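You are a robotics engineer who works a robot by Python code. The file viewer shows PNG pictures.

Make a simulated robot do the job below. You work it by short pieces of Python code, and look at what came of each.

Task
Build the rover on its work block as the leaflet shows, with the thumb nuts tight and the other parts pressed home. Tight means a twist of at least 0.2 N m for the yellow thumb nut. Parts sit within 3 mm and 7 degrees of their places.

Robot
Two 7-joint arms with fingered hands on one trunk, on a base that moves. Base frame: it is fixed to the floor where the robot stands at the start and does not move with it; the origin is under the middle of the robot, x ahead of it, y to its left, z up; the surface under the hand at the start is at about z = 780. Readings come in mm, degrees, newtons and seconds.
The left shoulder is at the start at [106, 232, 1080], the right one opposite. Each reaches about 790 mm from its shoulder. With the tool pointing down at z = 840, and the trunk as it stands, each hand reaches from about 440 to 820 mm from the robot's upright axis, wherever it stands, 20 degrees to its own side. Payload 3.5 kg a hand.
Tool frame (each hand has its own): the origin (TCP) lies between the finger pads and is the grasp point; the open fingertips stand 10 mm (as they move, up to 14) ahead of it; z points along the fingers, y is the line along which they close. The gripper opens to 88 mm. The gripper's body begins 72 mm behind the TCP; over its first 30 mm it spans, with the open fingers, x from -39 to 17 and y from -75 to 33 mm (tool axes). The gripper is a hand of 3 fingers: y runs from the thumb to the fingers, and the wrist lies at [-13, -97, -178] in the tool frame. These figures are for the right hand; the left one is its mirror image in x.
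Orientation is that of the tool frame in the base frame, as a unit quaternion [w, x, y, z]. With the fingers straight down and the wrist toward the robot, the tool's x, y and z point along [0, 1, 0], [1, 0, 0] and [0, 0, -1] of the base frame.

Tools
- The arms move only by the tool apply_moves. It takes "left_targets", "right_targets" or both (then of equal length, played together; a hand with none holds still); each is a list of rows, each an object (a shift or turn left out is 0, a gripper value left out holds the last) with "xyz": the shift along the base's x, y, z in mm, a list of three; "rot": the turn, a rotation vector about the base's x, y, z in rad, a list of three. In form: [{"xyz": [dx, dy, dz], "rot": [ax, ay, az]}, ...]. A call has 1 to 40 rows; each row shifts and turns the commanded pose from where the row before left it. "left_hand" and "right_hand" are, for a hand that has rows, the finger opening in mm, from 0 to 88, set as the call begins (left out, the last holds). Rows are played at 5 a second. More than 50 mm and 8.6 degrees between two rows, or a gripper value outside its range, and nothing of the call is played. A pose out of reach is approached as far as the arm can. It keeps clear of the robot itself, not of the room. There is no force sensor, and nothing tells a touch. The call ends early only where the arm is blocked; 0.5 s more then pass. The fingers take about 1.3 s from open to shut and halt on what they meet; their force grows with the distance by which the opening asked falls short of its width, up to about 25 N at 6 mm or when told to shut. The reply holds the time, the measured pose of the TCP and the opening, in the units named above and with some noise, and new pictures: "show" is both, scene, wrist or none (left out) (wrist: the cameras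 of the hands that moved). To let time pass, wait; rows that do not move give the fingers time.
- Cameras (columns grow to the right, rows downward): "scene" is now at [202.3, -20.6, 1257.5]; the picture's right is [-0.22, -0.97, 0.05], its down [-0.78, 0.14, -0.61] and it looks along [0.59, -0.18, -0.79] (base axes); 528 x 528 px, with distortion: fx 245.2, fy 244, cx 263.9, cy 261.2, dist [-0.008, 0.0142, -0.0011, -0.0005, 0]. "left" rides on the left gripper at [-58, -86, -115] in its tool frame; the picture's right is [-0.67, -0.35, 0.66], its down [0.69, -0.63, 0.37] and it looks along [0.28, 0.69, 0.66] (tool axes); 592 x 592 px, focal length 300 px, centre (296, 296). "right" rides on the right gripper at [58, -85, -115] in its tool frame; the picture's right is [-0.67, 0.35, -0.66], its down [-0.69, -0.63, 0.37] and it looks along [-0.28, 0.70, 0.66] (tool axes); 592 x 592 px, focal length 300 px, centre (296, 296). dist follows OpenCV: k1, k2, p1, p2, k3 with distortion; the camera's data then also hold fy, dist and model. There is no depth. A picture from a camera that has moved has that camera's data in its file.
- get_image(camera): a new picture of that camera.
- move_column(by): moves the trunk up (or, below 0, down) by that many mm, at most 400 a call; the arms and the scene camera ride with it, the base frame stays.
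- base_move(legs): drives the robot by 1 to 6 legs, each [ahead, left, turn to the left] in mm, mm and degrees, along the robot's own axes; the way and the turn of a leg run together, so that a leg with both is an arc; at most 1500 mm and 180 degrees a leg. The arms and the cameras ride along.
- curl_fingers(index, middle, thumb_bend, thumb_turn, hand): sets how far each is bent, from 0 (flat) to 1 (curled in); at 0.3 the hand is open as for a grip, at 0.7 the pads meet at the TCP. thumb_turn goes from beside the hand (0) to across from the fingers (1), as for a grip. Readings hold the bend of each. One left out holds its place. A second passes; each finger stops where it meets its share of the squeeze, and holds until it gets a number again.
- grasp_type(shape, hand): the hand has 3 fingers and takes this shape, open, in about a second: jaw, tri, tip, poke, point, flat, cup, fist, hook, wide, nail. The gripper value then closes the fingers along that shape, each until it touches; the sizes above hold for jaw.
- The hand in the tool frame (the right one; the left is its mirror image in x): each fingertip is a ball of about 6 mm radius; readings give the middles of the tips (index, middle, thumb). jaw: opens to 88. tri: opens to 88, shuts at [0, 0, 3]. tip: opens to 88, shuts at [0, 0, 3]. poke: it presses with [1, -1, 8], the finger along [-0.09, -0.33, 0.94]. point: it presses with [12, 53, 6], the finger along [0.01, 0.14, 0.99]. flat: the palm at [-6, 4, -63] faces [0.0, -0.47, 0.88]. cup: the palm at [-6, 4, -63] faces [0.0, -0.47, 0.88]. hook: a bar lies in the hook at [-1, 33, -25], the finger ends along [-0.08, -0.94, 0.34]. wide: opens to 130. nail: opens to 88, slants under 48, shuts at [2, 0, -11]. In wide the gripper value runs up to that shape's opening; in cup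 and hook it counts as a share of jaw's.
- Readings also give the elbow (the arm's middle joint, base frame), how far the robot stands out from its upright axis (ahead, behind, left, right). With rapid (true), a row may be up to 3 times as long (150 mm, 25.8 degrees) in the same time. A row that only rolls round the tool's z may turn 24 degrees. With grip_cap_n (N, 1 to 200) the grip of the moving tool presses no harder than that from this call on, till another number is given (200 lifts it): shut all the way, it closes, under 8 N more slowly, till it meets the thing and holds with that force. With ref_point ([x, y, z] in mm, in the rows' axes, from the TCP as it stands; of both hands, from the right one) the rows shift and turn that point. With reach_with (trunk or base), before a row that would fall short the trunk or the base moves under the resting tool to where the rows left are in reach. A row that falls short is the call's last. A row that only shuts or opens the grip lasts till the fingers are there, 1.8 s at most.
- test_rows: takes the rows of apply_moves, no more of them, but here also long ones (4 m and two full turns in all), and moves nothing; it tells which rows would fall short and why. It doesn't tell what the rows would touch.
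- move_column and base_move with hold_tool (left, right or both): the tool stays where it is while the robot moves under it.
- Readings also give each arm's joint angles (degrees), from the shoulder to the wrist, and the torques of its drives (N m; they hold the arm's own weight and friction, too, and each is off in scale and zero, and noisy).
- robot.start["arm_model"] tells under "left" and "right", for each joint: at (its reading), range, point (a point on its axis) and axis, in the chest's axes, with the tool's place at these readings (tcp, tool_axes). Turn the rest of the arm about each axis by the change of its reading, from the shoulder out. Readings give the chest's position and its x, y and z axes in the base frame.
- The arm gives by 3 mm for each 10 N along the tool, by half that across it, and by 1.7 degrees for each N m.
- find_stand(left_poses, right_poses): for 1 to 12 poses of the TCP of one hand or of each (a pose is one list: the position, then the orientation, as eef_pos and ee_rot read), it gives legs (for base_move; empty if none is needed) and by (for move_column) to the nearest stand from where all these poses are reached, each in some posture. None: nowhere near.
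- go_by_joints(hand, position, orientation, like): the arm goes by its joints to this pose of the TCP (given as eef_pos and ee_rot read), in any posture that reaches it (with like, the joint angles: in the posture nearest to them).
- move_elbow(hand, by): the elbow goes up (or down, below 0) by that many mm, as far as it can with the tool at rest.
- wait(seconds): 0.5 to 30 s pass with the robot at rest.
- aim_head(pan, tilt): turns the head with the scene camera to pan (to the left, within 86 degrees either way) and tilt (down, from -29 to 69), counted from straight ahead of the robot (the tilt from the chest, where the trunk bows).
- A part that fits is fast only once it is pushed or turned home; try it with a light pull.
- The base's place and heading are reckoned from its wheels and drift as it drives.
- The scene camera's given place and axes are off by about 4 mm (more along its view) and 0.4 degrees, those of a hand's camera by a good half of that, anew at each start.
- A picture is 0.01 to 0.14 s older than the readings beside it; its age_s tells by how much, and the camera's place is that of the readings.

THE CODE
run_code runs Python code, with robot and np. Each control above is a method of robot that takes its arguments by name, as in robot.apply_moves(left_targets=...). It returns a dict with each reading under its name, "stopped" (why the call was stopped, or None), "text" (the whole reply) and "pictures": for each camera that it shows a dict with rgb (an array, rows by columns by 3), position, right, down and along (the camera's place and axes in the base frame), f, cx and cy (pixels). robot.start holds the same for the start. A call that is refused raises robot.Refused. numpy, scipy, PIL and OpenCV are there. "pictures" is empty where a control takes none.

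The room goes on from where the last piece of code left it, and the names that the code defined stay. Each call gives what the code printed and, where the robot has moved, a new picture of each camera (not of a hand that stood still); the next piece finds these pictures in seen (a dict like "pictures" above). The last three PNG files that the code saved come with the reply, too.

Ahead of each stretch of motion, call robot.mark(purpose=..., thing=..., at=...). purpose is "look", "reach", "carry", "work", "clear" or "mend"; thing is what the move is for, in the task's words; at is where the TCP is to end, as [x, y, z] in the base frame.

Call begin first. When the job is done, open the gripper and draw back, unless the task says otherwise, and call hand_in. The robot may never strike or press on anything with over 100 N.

Request:
begin()

```text
The code runs in /workdir/runs/start0.
t: 0.0
left_eef_pos: [452.1, 118.8, 1057.1]
left_ee_rot: [0.0, 0.706, 0.708, 0.0]
left_gripper_width: 87.7
left_shape: jaw
left_bend: [0.3, 0.3, 0.3, 0.97]
left_fingertips: [[-5.0, 48.8, 2.3], [9.1, 49.3, 2.9], [0.0, -49.9, 0.3]]
left_joint angles: [114.0, 68.8, -61.6, 128.3, 121.9, -116.2, 124.0]
left_joint torques: [10.85, 2.39, 4.25, -2.75, -0.33, -0.1, 0.14]
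left_elbow: [322.0, 412.2, 1190.6]
right_eef_pos: [423.5, -362.1, 1058.0]
right_ee_rot: [0.0, 0.708, 0.706, 0.001]
right_gripper_width: 87.4
right_shape: jaw
right_bend: [0.3, 0.3, 0.3, 0.97]
right_fingertips: [[4.8, 48.7, 1.8], [-9.3, 50.3, 2.8], [0.0, -50.3, 0.6]]
right_joint angles: [68.3, 127.5, -35.7, 127.1, 125.6, -69.6, 54.4]
right_joint torques: [3.51, 4.35, 4.53, -3.6, -0.2, 0.24, -0.02]
right_elbow: [66.3, -497.2, 1214.0]
trunk travel left (down, up): [-150.0, 305.0]
robot x, y, heading: [-2.5, -1.3, 0.1]
stands out: [517.0, 234.0, 477.0, 574.0]
chest position: [46.5, -0.4, 1067.3]
chest axes: [[0.9696, 0.0002, -0.2448], [0.0, 1.0, 0.0007], [0.2448, -0.0007, 0.9696]]
head pan, tilt: [-13.1, 38.6]
at 0 s; pictures: scene, right, left
```

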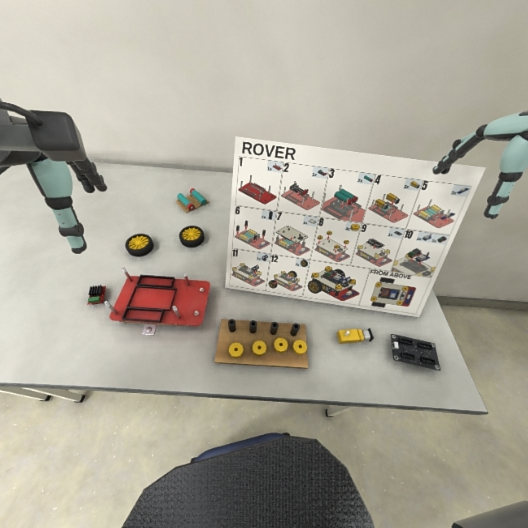

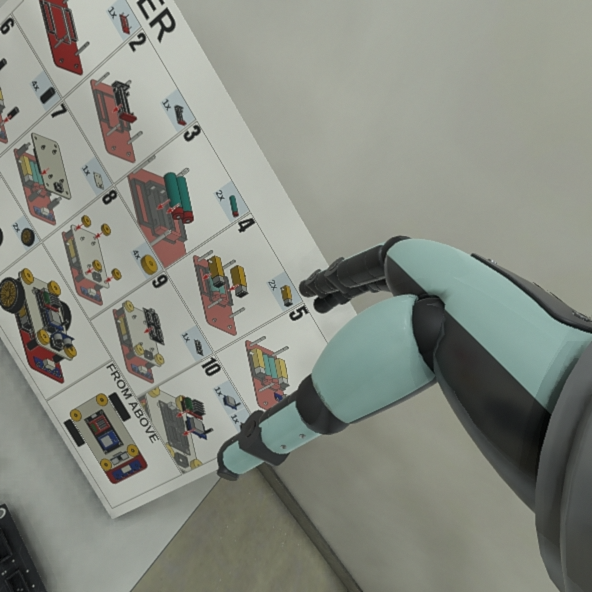

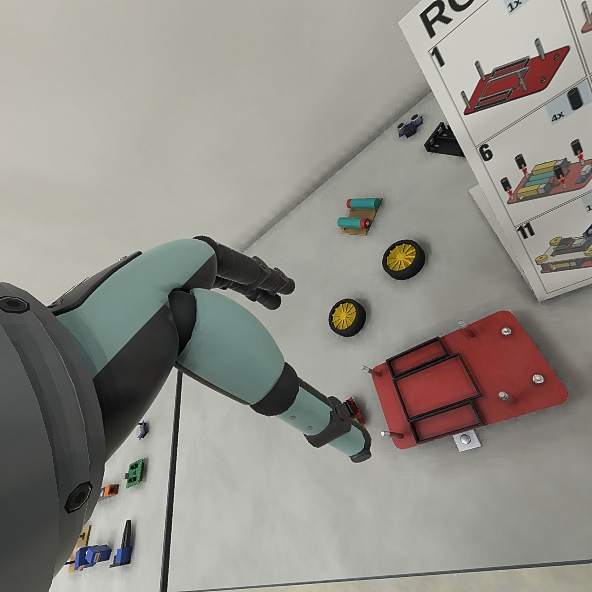

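```python
import numpy as np, cv2, time
from PIL import Image
print(robot.start.keys())
for k,v in robot.start['pictures'].items():
    print(k,{kk:(vv if kk!='rgb' else vv.shape) for kk,vv in v.items()})
print(robot.start['arm_model'])
def up(rgb,box,s,name):
    x0,y0,x1,y1=box
    im=Image.fromarray(rgb).crop(box).resize((int((x1-x0)*s),int((y1-y0)*s)),Image.BICUBIC)
    im.save(name)
P=robot.start['pictures']
up(P['scene']['rgb'],(215,125,495,325),5,'a.png')
up(P['scene']['rgb'],(70,170,460,390),3.5,'b.png')
Image.fromarray(P['right']['rgb']).rotate(60,resample=Image.BICUBIC,expand=True).resize((1600,1600),Image.BICUBIC).save('c.png')
```

```text
dict_keys(['stopped', 'text', 't', 'left_eef_pos', 'left_ee_rot', 'left_gripper_width', 'left_shape', 'left_bend', 'left_fingertips', 'left_joint angles', 'left_joint torques', 'left_elbow', 'right_eef_pos', 'right_ee_rot', 'right_gripper_width', 'right_shape', 'right_bend', 'right_fingertips', 'right_joint angles', 'right_joint torques', 'right_elbow', 'trunk travel left (down, up)', 'robot x, y, heading', 'stands out', 'chest position', 'chest axes', 'head pan, tilt', 'pictures', 'arm_model'])
scene {'position': array([ 202.3,  -20.6, 1257.5]), 'right': array([-0.2192, -0.9742,  0.0546]), 'down': array([-0.7806,  0.1415, -0.6087]), 'along': array([ 0.5853, -0.1761, -0.7915]), 'f': 245.2, 'cx': 263.9, 'cy': 261.2, 'fy': 244.0, 'dist': array([-0.008 ,  0.0142, -0.0011, -0.0005,  0.    ]), 'model': 'radial', 'age_s': 0.044, 'rgb': (528, 528, 3)}
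right {'position': array([ 339.3, -303.6, 1172.5]), 'right': array([ 0.3489, -0.6709,  0.6544]), 'down': array([-0.6297, -0.685 , -0.3664]), 'along': array([ 0.694 , -0.2842, -0.6614]), 'f': 299.6, 'cx': 296.0, 'cy': 296.0, 'age_s': 0.033, 'rgb': (592, 592, 3)}
left {'position': array([ 367.7,   61.4, 1169.9]), 'right': array([-0.3488, -0.6698, -0.6555]), 'down': array([-0.6308,  0.6851, -0.3644]), 'along': array([ 0.6932,  0.2864, -0.6614]), 'f': 299.6, 'cx': 296.0, 'cy': 296.0, 'age_s': 0.034, 'rgb': (592, 592, 3)}
{'left': {'at': [114.03, 68.81, -61.55, 128.33, 121.9, -116.23, 124.0], 'range': [[-66.0, 170.0], [-23.0, 147.0], [-147.0, 147.0], [2.0, 144.0], [-164.0, 164.0], [-164.0, 164.0], [-172.0, 172.0]], 'point': [[36.5, 173.8, 0.5], [54.6, 232.9, 27.3], [105.7, 293.8, 70.1], [237.5, 414.8, 185.3], [257.1, 326.1, 216.1], [255.1, 133.1, 238.9], [298.0, 133.1, 204.5]], 'axis': [[0.0007, -0.9555, -0.2949], [-0.4099, -0.2692, 0.8715], [-0.5657, -0.6745, -0.4744], [0.7012, -0.0907, -0.7071], [0.0104, 0.9931, -0.117], [-0.8397, 0.4833, -0.2476], [-0.7801, 0.0001, 0.6257]], 'slides': [False, False, False, False, False, False, False], 'tcp': [392.8, 120.4, 90.4], 'tool_axes': [[-0.0007, 1.0, -0.0011], [0.9692, 0.001, 0.2464], [0.2464, -0.0009, -0.9692]]}, 'right': {'at': [68.28, 127.45, -35.67, 127.14, 125.6, -69.65, 54.37], 'range': [[-66.0, 170.0], [-23.0, 147.0], [-147.0, 147.0], [2.0, 144.0], [-164.0, 164.0], [-164.0, 164.0], [-172.0, 172.0]], 'point': [[36.5, -172.3, 0.7], [54.9, -235.9, 12.8], [25.7, -313.4, 48.9], [-19.1, -495.2, 150.1], [64.3, -470.2, 190.5], [227.2, -374.1, 235.0], [270.2, -374.0, 200.6]], 'axis': [[-0.0011, -0.9551, 0.2962], [-0.3674, -0.2751, -0.8884], [-0.3231, -0.858, 0.3993], [-0.4943, 0.5128, 0.702], [0.8384, 0.4945, 0.2291], [0.8302, -0.5053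, 0.2356], [0.7802, 0.0003, -0.6256]], 'slides': [False, False, False, False, False, False, False], 'tcp': [365.0, -361.3, 86.6], 'tool_axes': [[0.0006, 1.0, 0.0012], [0.9691, -0.0009, 0.2466], [0.2466, 0.001, -0.9691]]}}
at 0 s; pictures: a.png, b.png, c.png
```

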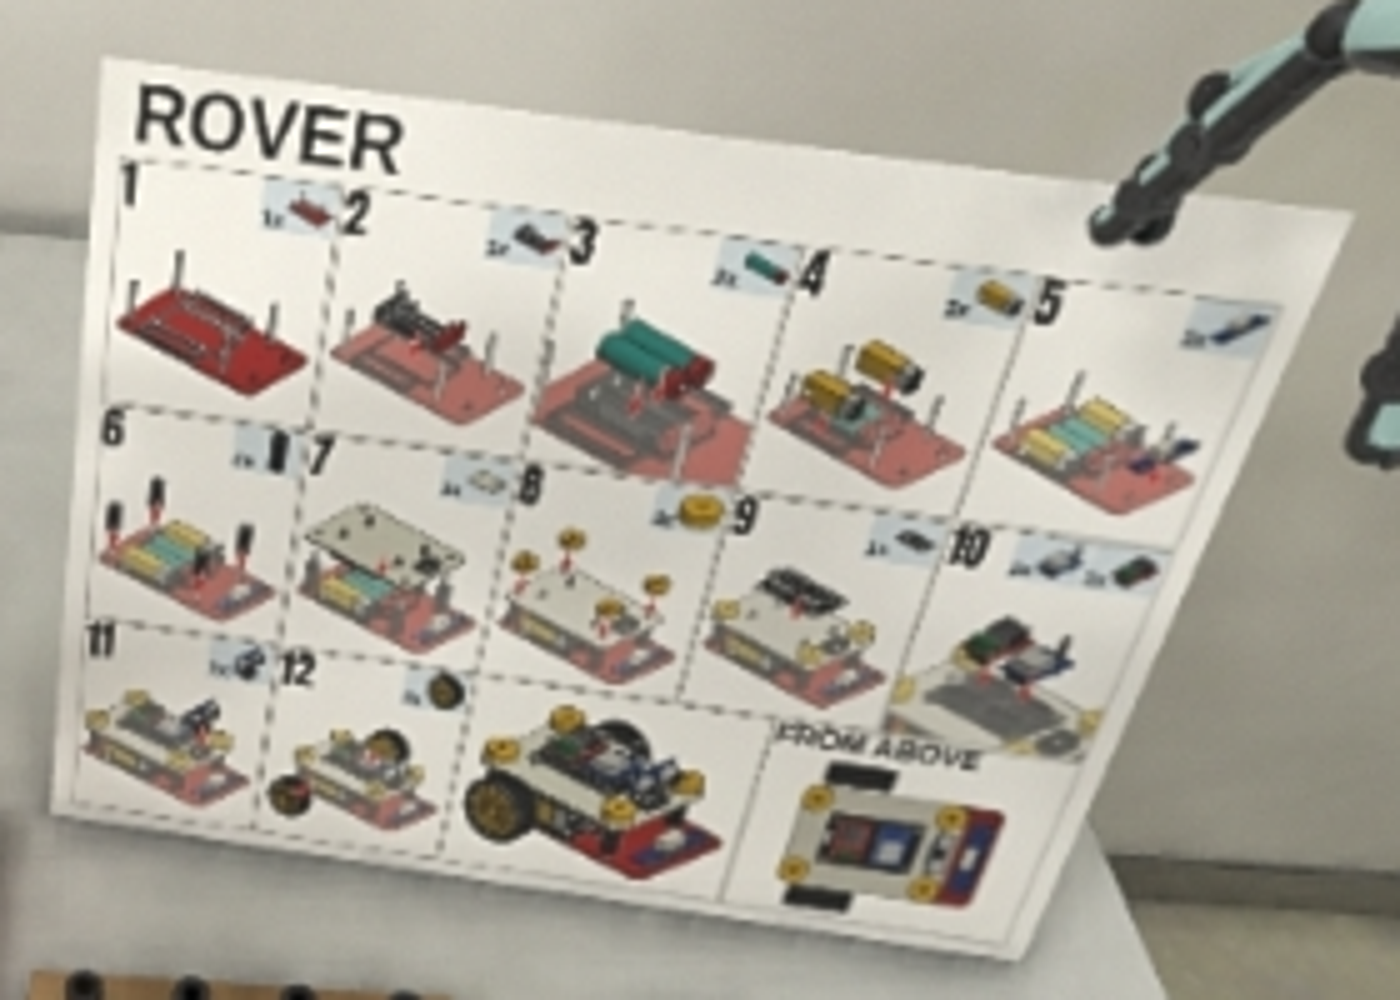

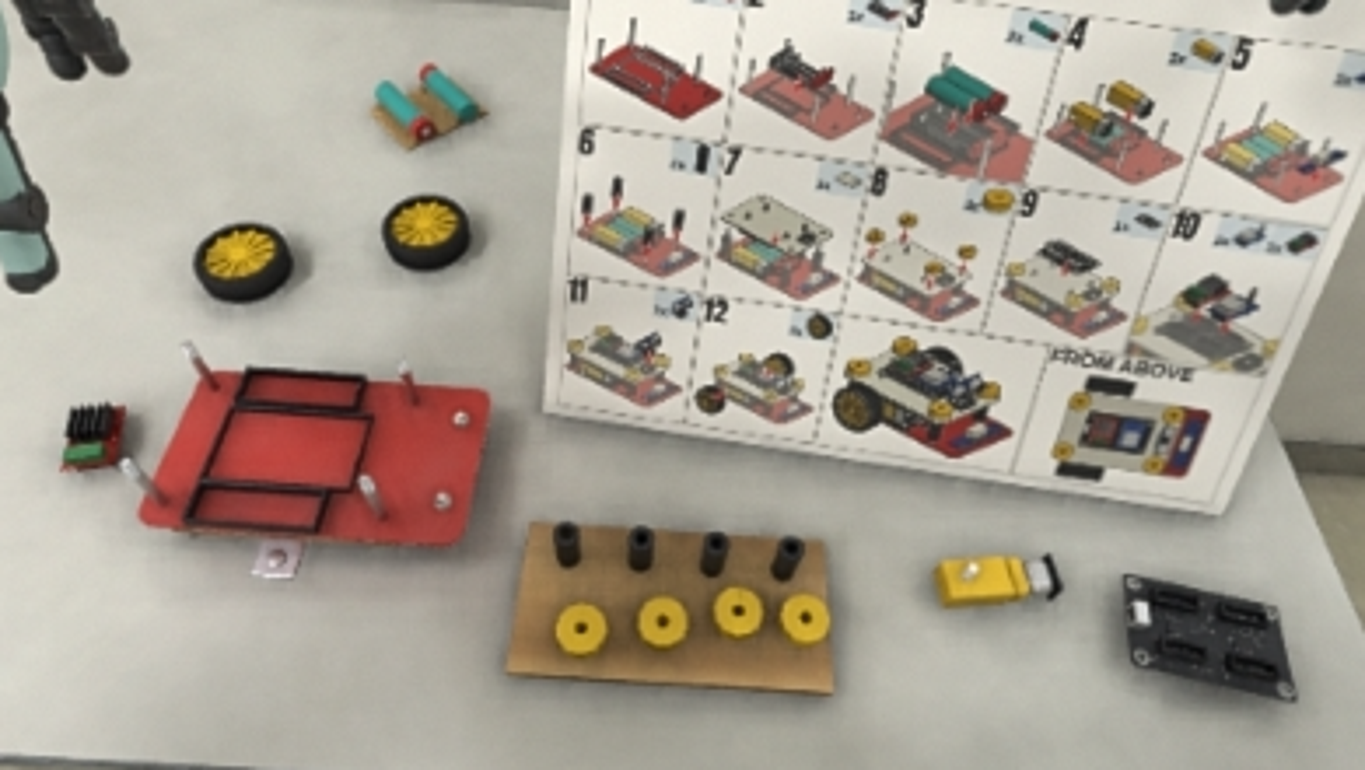

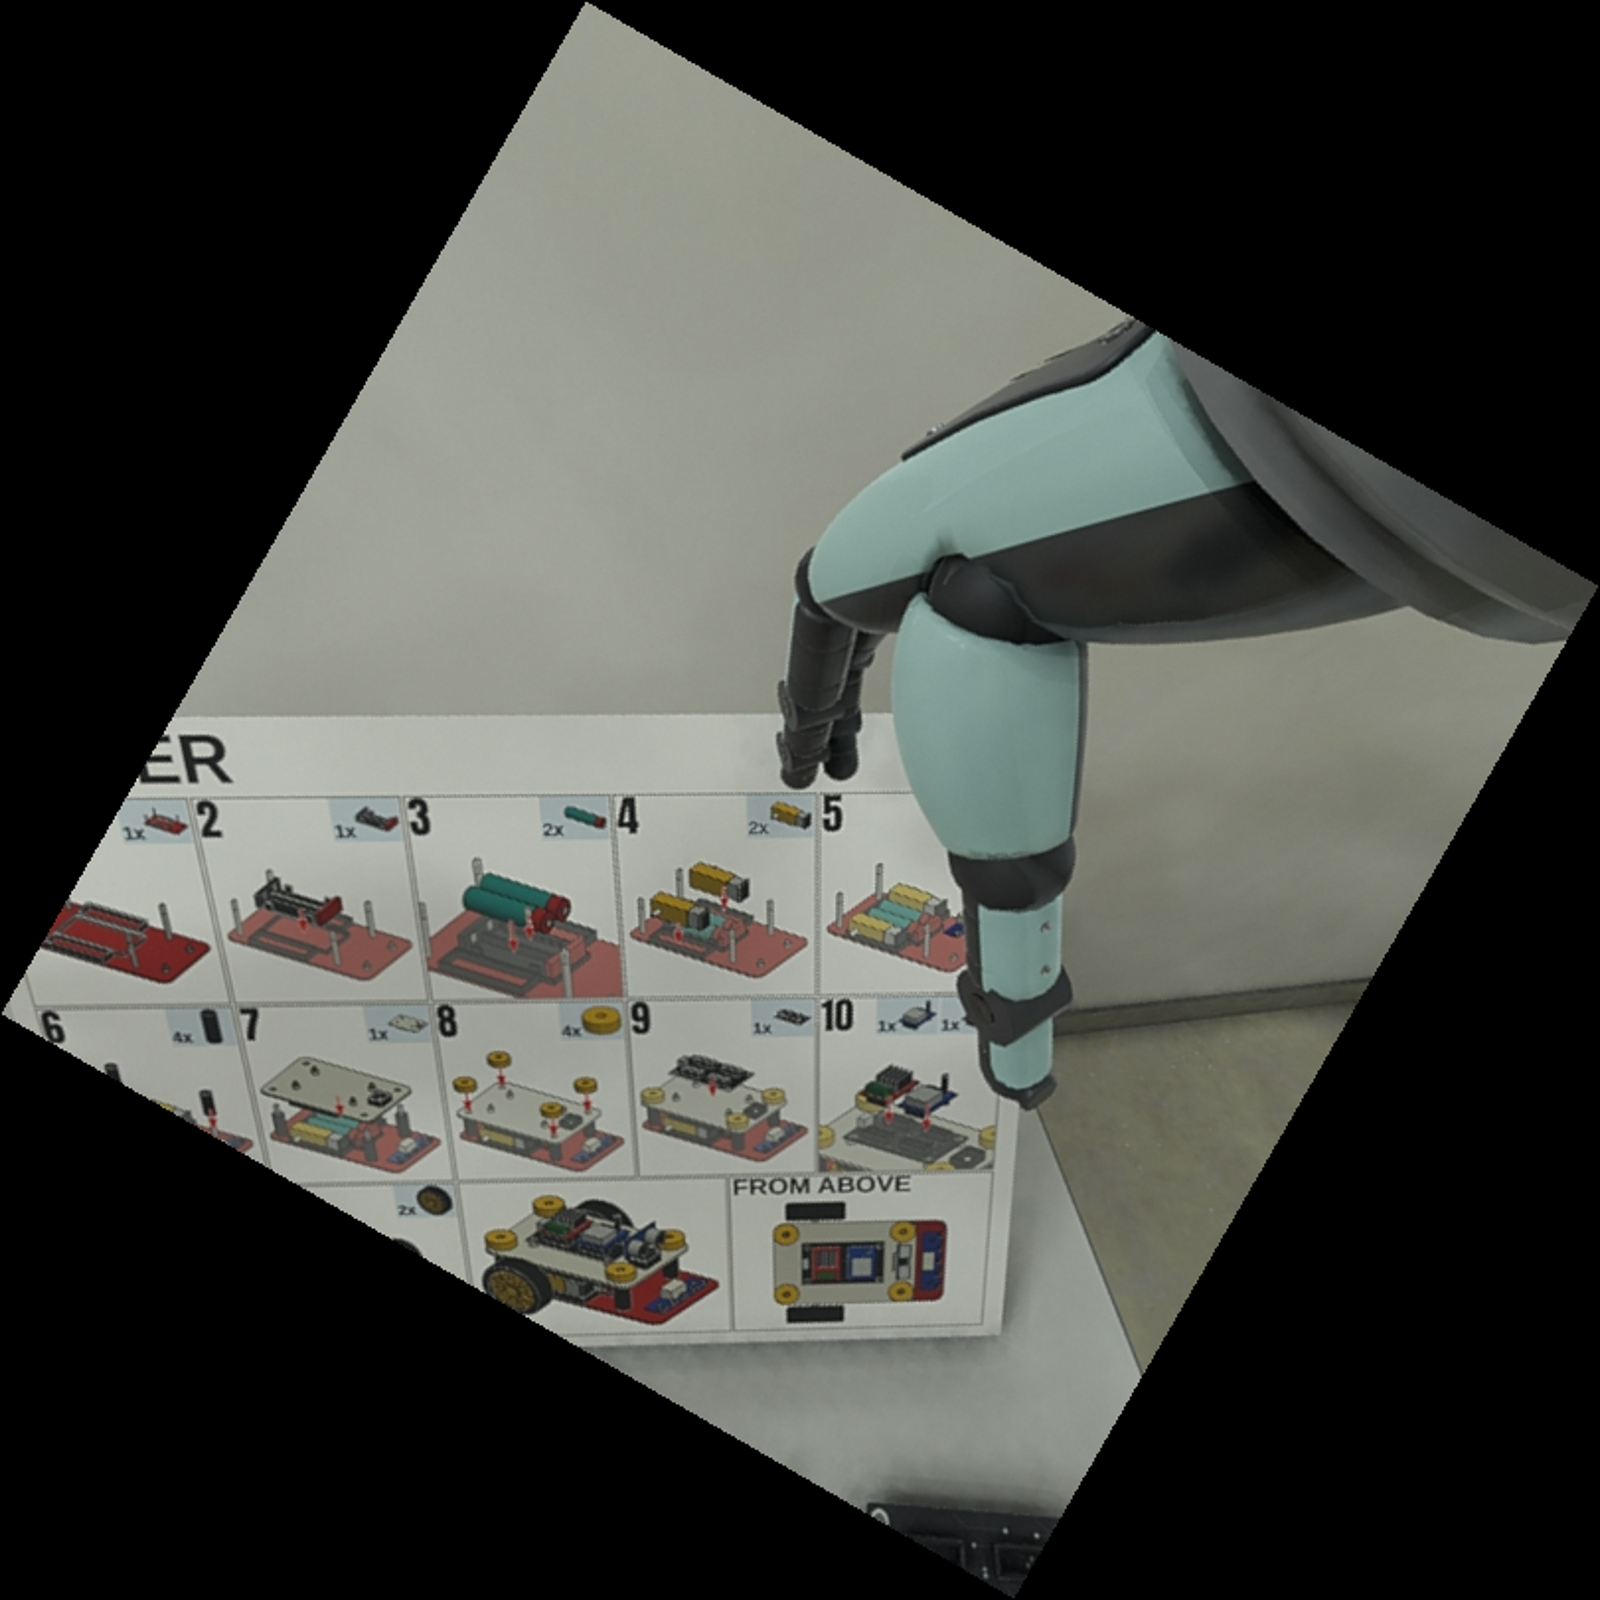

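```python
Image.fromarray(P['left']['rgb']).rotate(-60,resample=Image.BICUBIC,expand=True).resize((1700,1700),Image.BICUBIC).save('c.png')
robot.mark(purpose="look",thing="the rover's parts on the table",at=[452,119,1057])
r=robot.aim_head(pan=40,tilt=35)
print(r['text'])
S1=r['pictures']['scene']
up(S1['rgb'],(0,0,528,528),2.5,'a.png')
```

```text
t: 1.6
left_eef_pos: [451.8, 119.0, 1057.3]
left_ee_rot: [-0.001, 0.706, 0.708, 0.001]
left_gripper_width: 87.7
left_shape: jaw
left_bend: [0.3, 0.3, 0.3, 0.97]
left_fingertips: [[-5.0, 48.8, 2.3], [9.1, 49.3, 2.9], [0.0, -49.9, 0.3]]
left_joint angles: [114.1, 68.9, -61.6, 128.3, 122.0, -116.3, 124.0]
left_joint torques: [10.56, 2.35, 3.79, -2.93, -0.38, -0.02, 0.15]
left_elbow: [322.0, 412.2, 1190.6]
right_eef_pos: [423.5, -362.0, 1058.0]
right_ee_rot: [-0.001, 0.708, 0.706, 0.001]
right_gripper_width: 87.4
right_shape: jaw
right_bend: [0.3, 0.3, 0.3, 0.97]
right_fingertips: [[4.8, 48.7, 1.8], [-9.3, 50.3, 2.8], [0.0, -50.3, 0.6]]
right_joint angles: [68.2, 127.4, -35.6, 127.1, 125.7, -69.7, 54.3]
right_joint torques: [3.38, 4.41, 4.51, -3.34, -0.19, 0.28, -0.02]
right_elbow: [66.3, -497.2, 1214.0]
trunk travel left (down, up): [-150.0, 305.0]
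robot x, y, heading: [-2.5, -1.3, 0.1]
stands out: [516.0, 234.0, 477.0, 574.0]
chest position: [46.5, -0.3, 1067.2]
chest axes: [[0.9696, 0.0002, -0.2448], [0.0, 1.0, 0.0007], [0.2448, -0.0007, 0.9696]]
head pan, tilt: [40.0, 35.1]
at 2 s; pictures: scene, c.png, a.png
```

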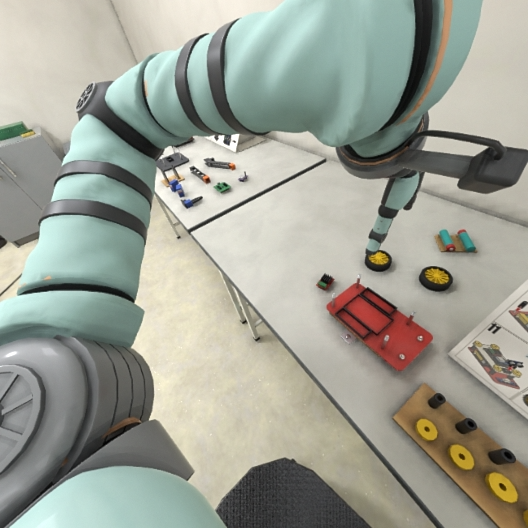

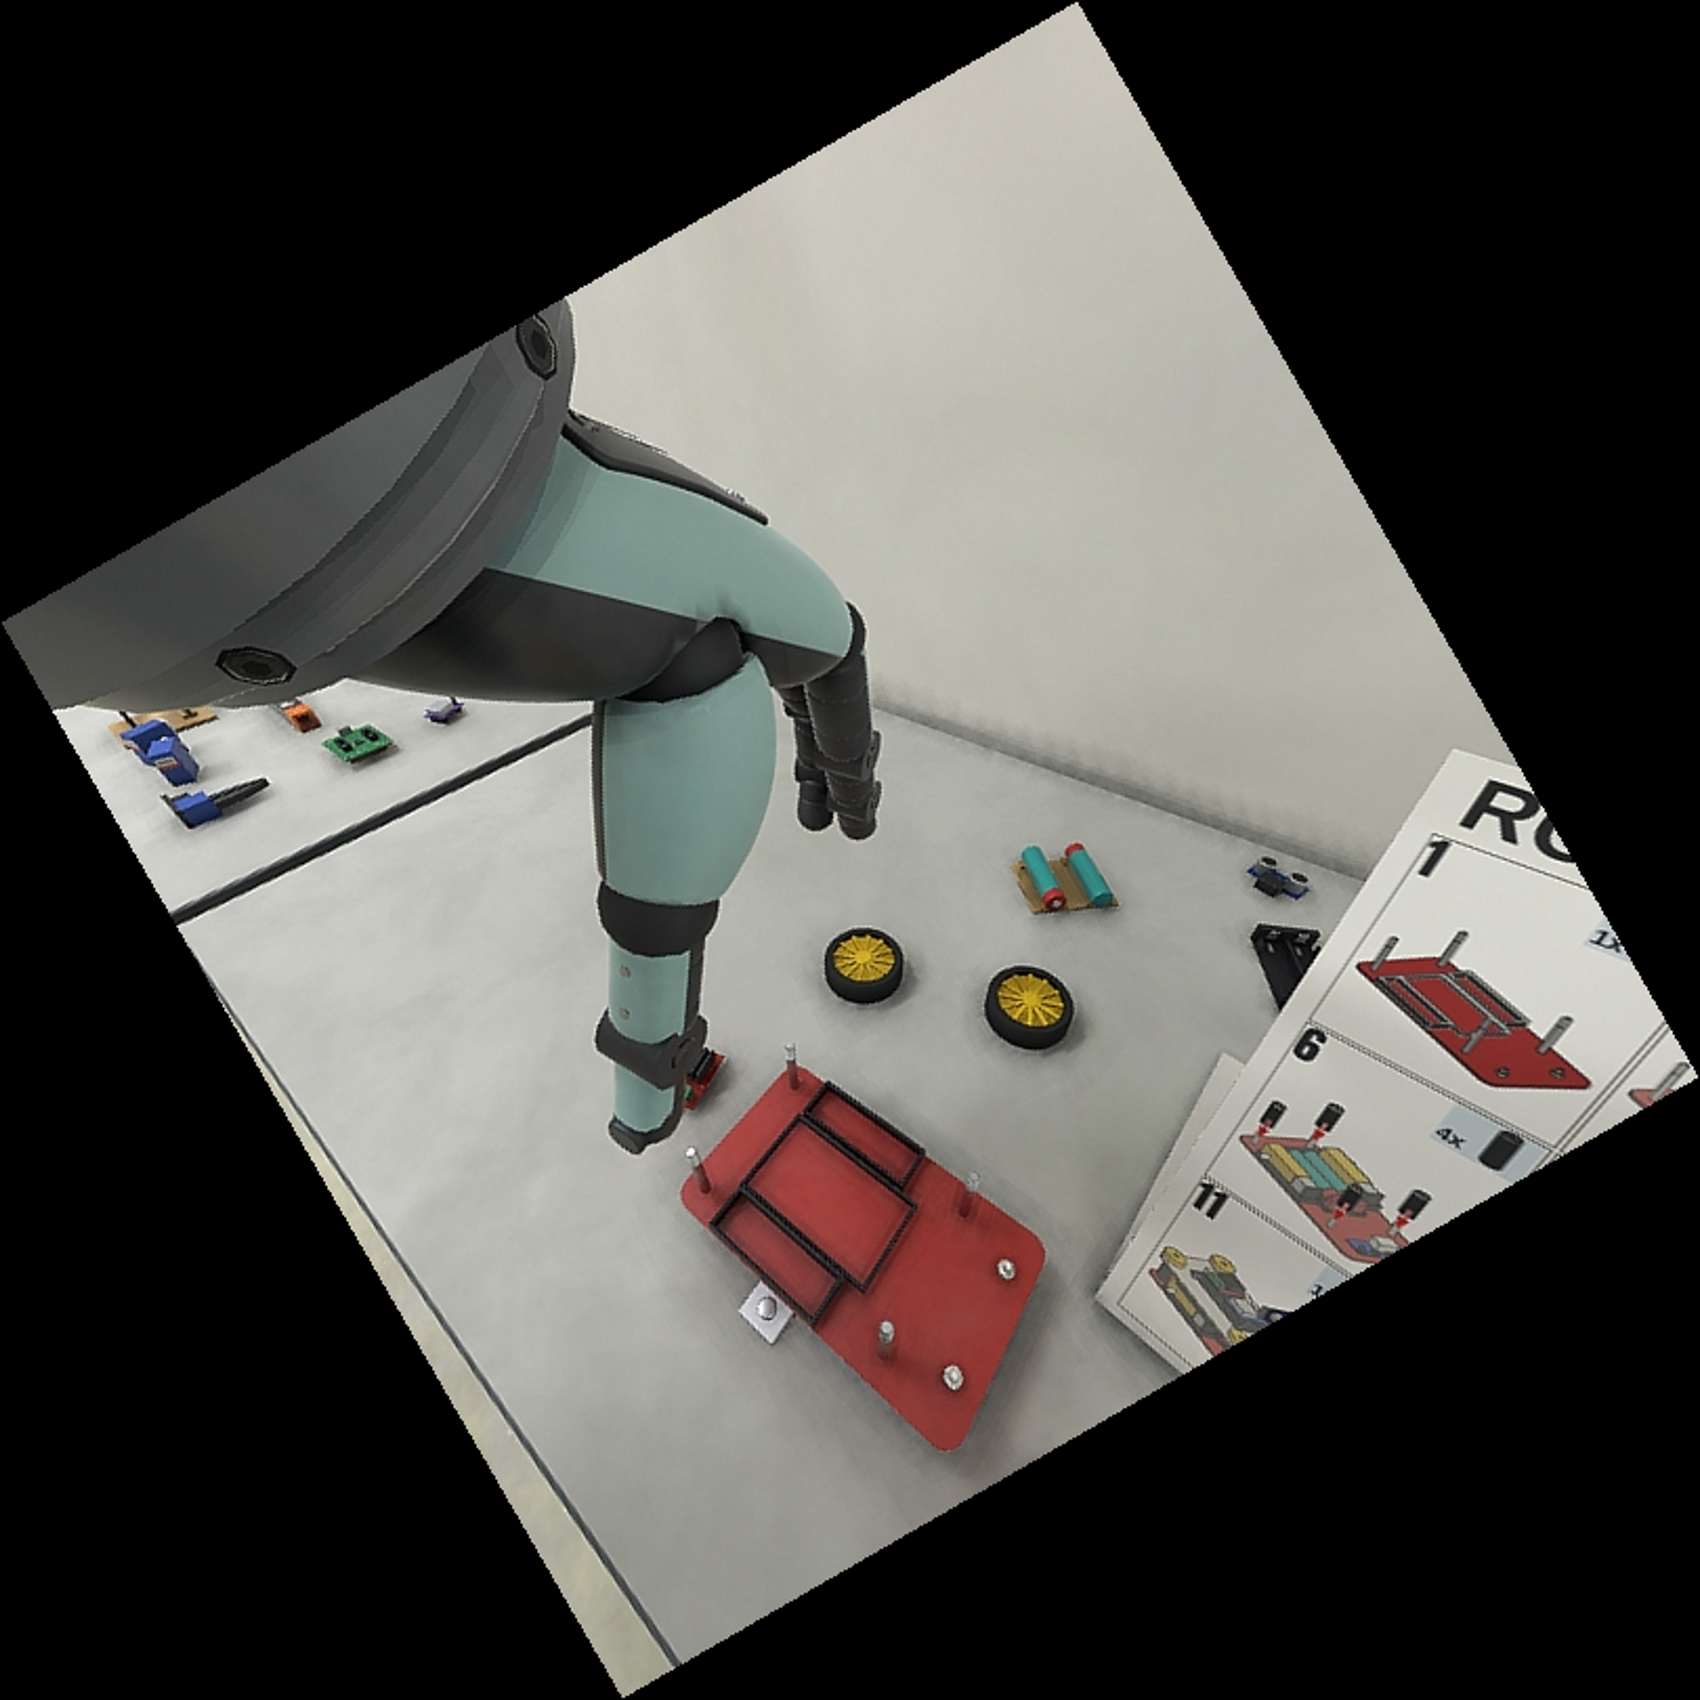

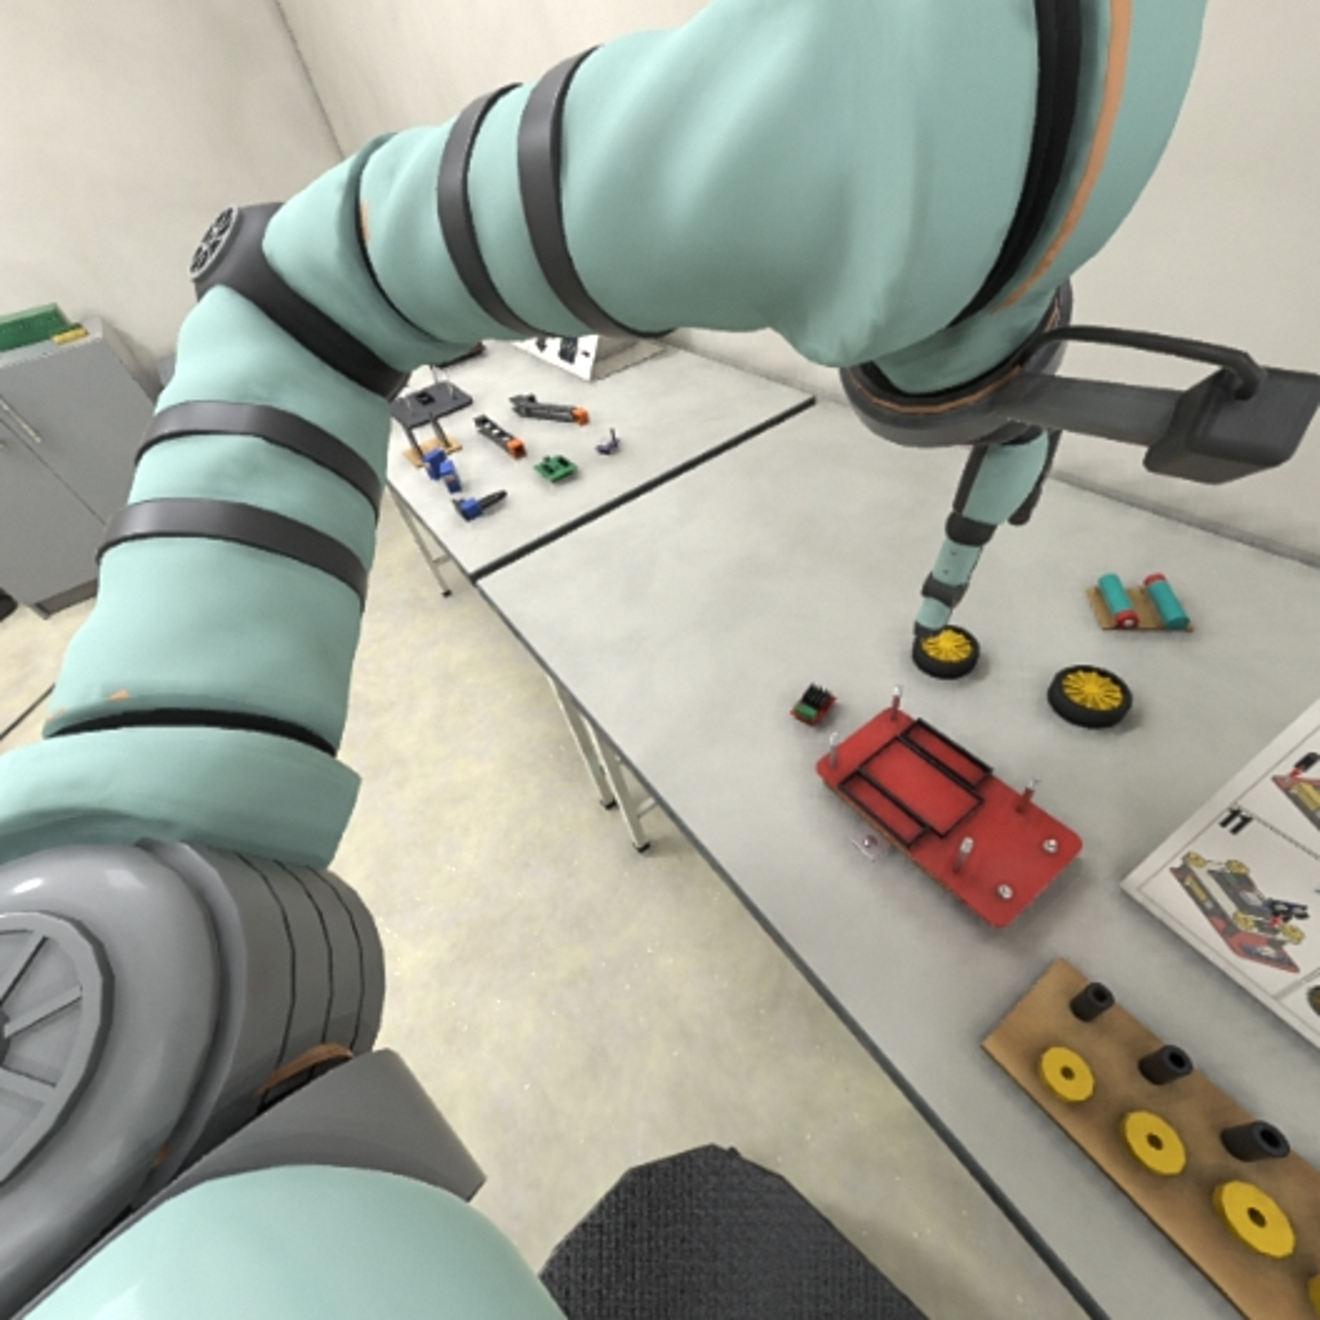

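```python
from scipy.spatial.transform import Rotation as Rot
from scipy.optimize import least_squares
from PIL import ImageDraw
A=lambda *a: np.array(a[0] if len(a)==1 else a,float)
np.set_printoptions(precision=2,suppress=True,linewidth=150)
def camR(c):
    M=np.array([c['right'],c['down'],c['along']],float).T
    u,s,vt=np.linalg.svd(M); return u@vt
def camK(c):
    return np.array([[c['f'],0,c['cx']],[0,c.get('fy',c['f']),c['cy']],[0,0,1.]])
def proj(c,X):
    X=np.asarray(X,float); sh=X.shape
    q=(X.reshape(-1,3)-c['position'])@camR(c)
    x=q[:,0]/q[:,2]; y=q[:,1]/q[:,2]
    if 'dist' in c:
        k1,k2,p1,p2,k3=c['dist']; r2=x*x+y*y; g=1+k1*r2+k2*r2*r2+k3*r2**3
        x,y=x*g+2*p1*x*y+p2*(r2+2*x*x), y*g+p1*(r2+2*y*y)+2*p2*x*y
    uv=np.stack([c['f']*x+c['cx'],c.get('fy',c['f'])*y+c['cy']],1)
    uv[q[:,2]<=1]=-1e4
    return uv.reshape(sh[:-1]+(2,))
def ray(c,uv):
    p=cv2.undistortPoints(np.array([[uv]],float),camK(c),np.array(c.get('dist',np.zeros(5)),float))[0,0]
    d=camR(c)@A(p[0],p[1],1); return d/np.linalg.norm(d)
def onz(c,uv,z):
    d=ray(c,uv); return c['position']+d*(z-c['position'][2])/d[2]
def tri(obs):
    M=np.zeros((3,3));b=np.zeros(3)
    for c,uv in obs:
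        d=ray(c,uv);Q=np.eye(3)-np.outer(d,d);M+=Q;b+=Q@c['position']
    X=np.linalg.solve(M,b)
    return X,[float(np.round(np.linalg.norm(proj(c,X)-A(uv)),1)) for c,uv in obs]
PO=0.5 # pixel coordinate convention: continuous coords, pixel i spans i..i+1
def sample(c,X):
    uv=(proj(c,X)-PO).astype(np.float32)
    return cv2.remap(c['rgb'],uv[...,0],uv[...,1],cv2.INTER_CUBIC,borderValue=(0,0,0))
def top(c,xr,yr,z,s,name=None,grid=50,gain=1.0):
    xs=np.arange(xr[1],xr[0],-1/s)-0.5/s; ys=np.arange(yr[1],yr[0],-1/s)-0.5/s
    Y,X=np.meshgrid(ys,xs); im=sample(c,np.stack([X,Y,np.full_like(X,z)],-1))
    if gain!=1: im=(255*(im/255.)**(1/gain)).astype(np.uint8)
    im=Image.fromarray(im); d=ImageDraw.Draw(im,'RGBA')
    if grid:
        for x in np.arange(np.ceil(xr[0]/grid)*grid,xr[1],grid):
            v=(xr[1]-x)*s; d.line([(0,v),(im.width,v)],fill=(0,255,255,70)); d.text((2,v),'x%d'%x,fill=(0,0,255))
        for y in np.arange(np.ceil(yr[0]/grid)*grid,yr[1],grid):
            u=(yr[1]-y)*s; d.line([(u,0),(u,im.height)],fill=(0,255,255,70)); d.text((u+2,2),'y%d'%y,fill=(0,0,255))
    if name: im.save(name)
    return im
S0=P['scene'];L0=P['left'];R0=P['right']
top(S0,(250,1100),(-600,600),780,1.2,'a.png')
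top(L0,(250,1100),(-600,600),780,1.2,'b.png')
for n,uv in dict(tl=(235.5,136.5),tr=(486,167.5),bl=(225.3,287.5),br=(418.5,317.5)).items(): print(n,onz(S0,uv,780))
print(tri([(S0,(235.5,136.5)),(L0,(399,22))]))
print(tri([(S0,(225.3,287.5)),(L0,(539,302))]))
print(tri([(S0,(418.5,317.5)),(R0,(114,518))]))
```

```text
tl [1192.11 -153.64  780.  ]
tr [  843.27 -1057.45   780.  ]
bl [497.7  -24.69 780.  ]
br [ 343.7  -424.12  780.  ]
(array([ 658.59,  -82.14, 1033.64]), [2.0, 4.4])
(array([502.55, -22.43, 768.61]), [1.3, 2.7])
(array([ 342.26, -414.98,  789.71]), [0.9, 2.2])
at 2 s; pictures: a.png, b.png
```

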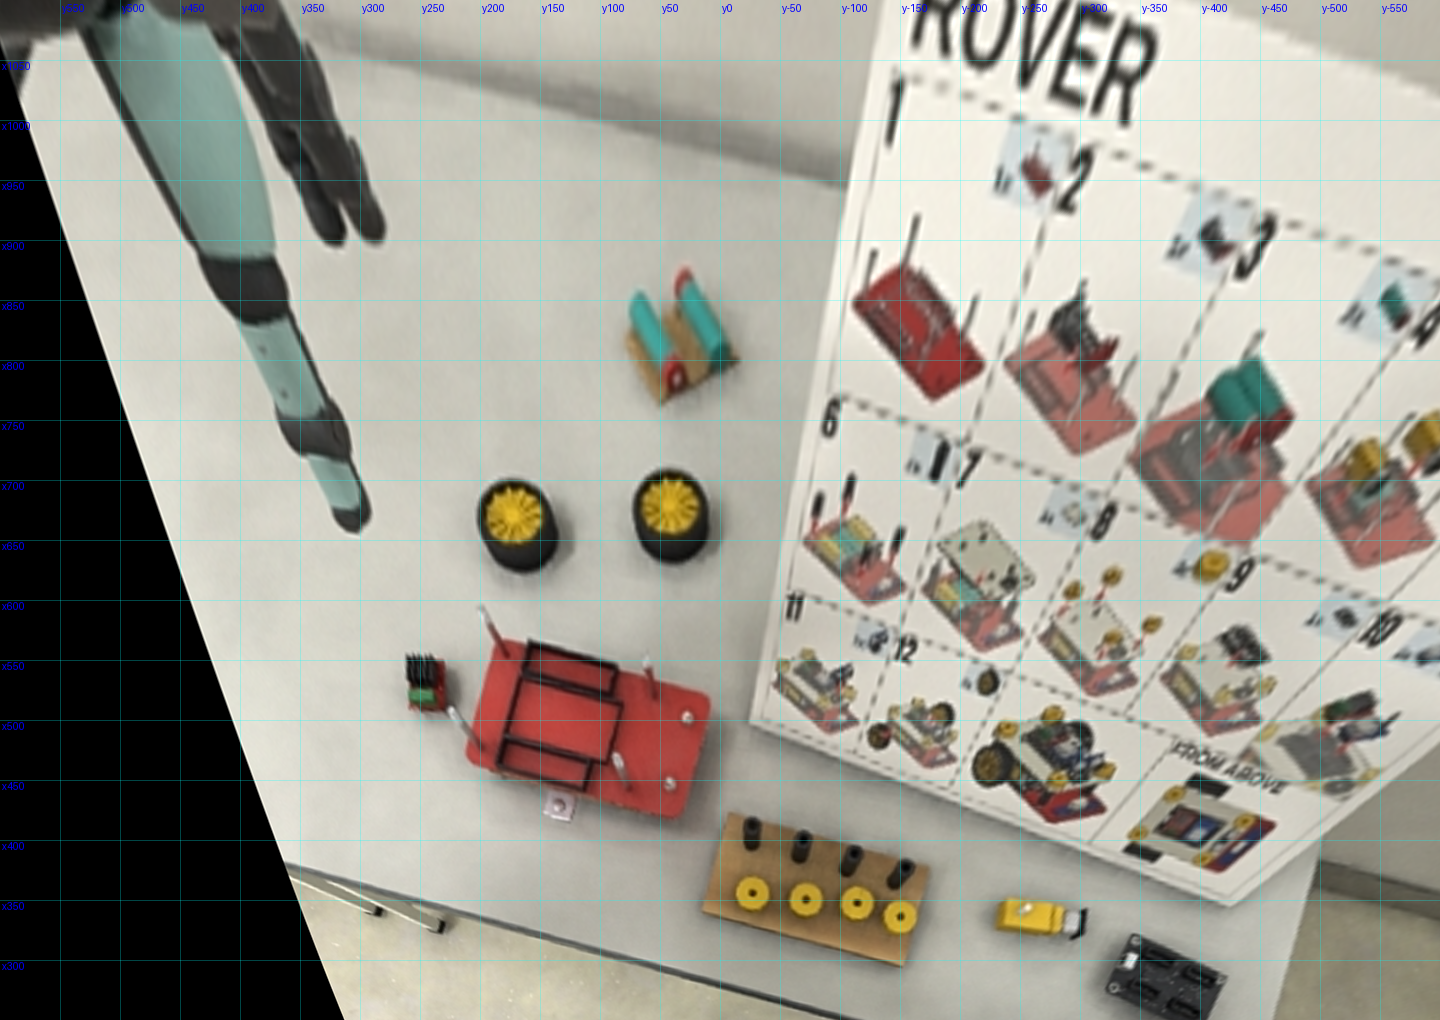

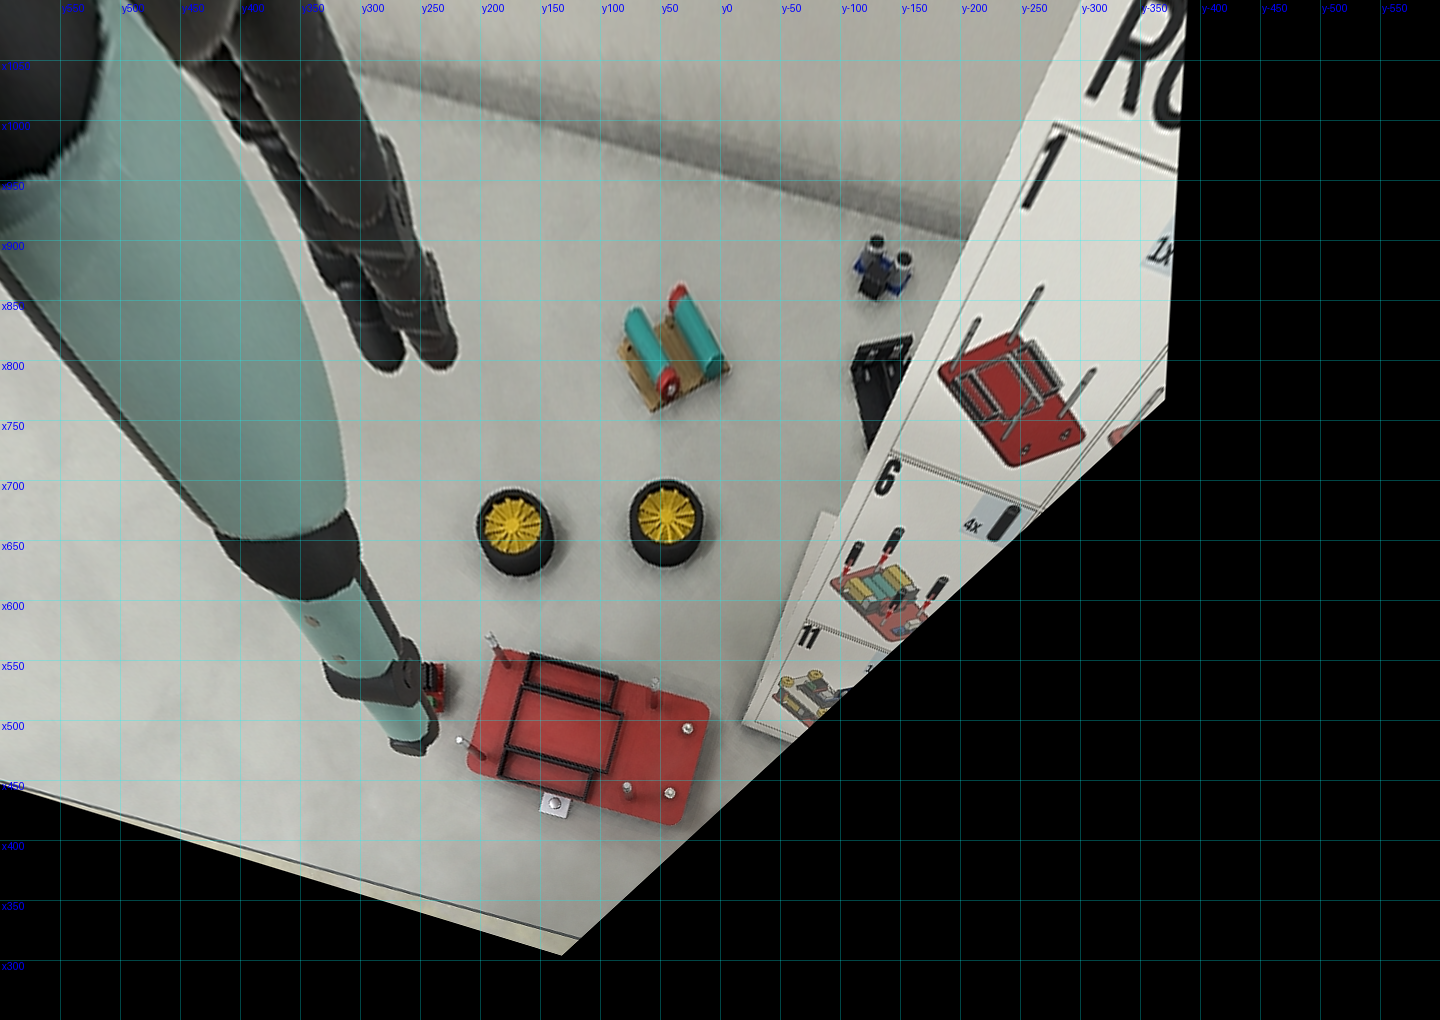

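```python
def snap(cam,n=4):
    cs=[]
    for i in range(n):
        r=robot.get_image(camera=cam); cs.append(r['pictures'][cam])
    c=dict(cs[-1])
    c['rgb']=np.clip(np.mean([k['rgb'].astype(float) for k in cs],0)+.5,0,255).astype(np.uint8)
    for k in ('position','right','down','along'): c[k]=np.mean([q[k] for q in cs],0)
    c['last']=r
    return c
R0a=snap('right',6)
print(R0a['last']['text'][:300], R0a['last'].keys())
bl=A(500,-23,780); br=A(343.5,-420,780); ex=(br-bl)/np.linalg.norm(br-bl)
tl=A(658.6,-82,1033.6); ey=tl-bl; ey-=ex*(ey@ex); print(np.linalg.norm(ey),np.linalg.norm(br-bl)); ey/=np.linalg.norm(ey)
def leaf(c,ur,vr,s,name,gain=1.3):
    U,V=np.meshgrid(np.arange(ur[0],ur[1],1/s),np.arange(vr[1],vr[0],-1/s))
    im=sample(c,bl+U[...,None]*ex+V[...,None]*ey).astype(float)
    im=np.clip(im*gain,0,255).astype(np.uint8)
    Image.fromarray(im).save(name)
leaf(R0a,(70,440),(0,280),4.5,'a.png')
leaf(R0a,(150,440),(0,180),6,'b.png')
```

```text
taken dict_keys(['stopped', 'text', 'taken', 'pictures'])
304.85601359090083 426.7332304848077
at 2 s; pictures: a.png, b.png
```

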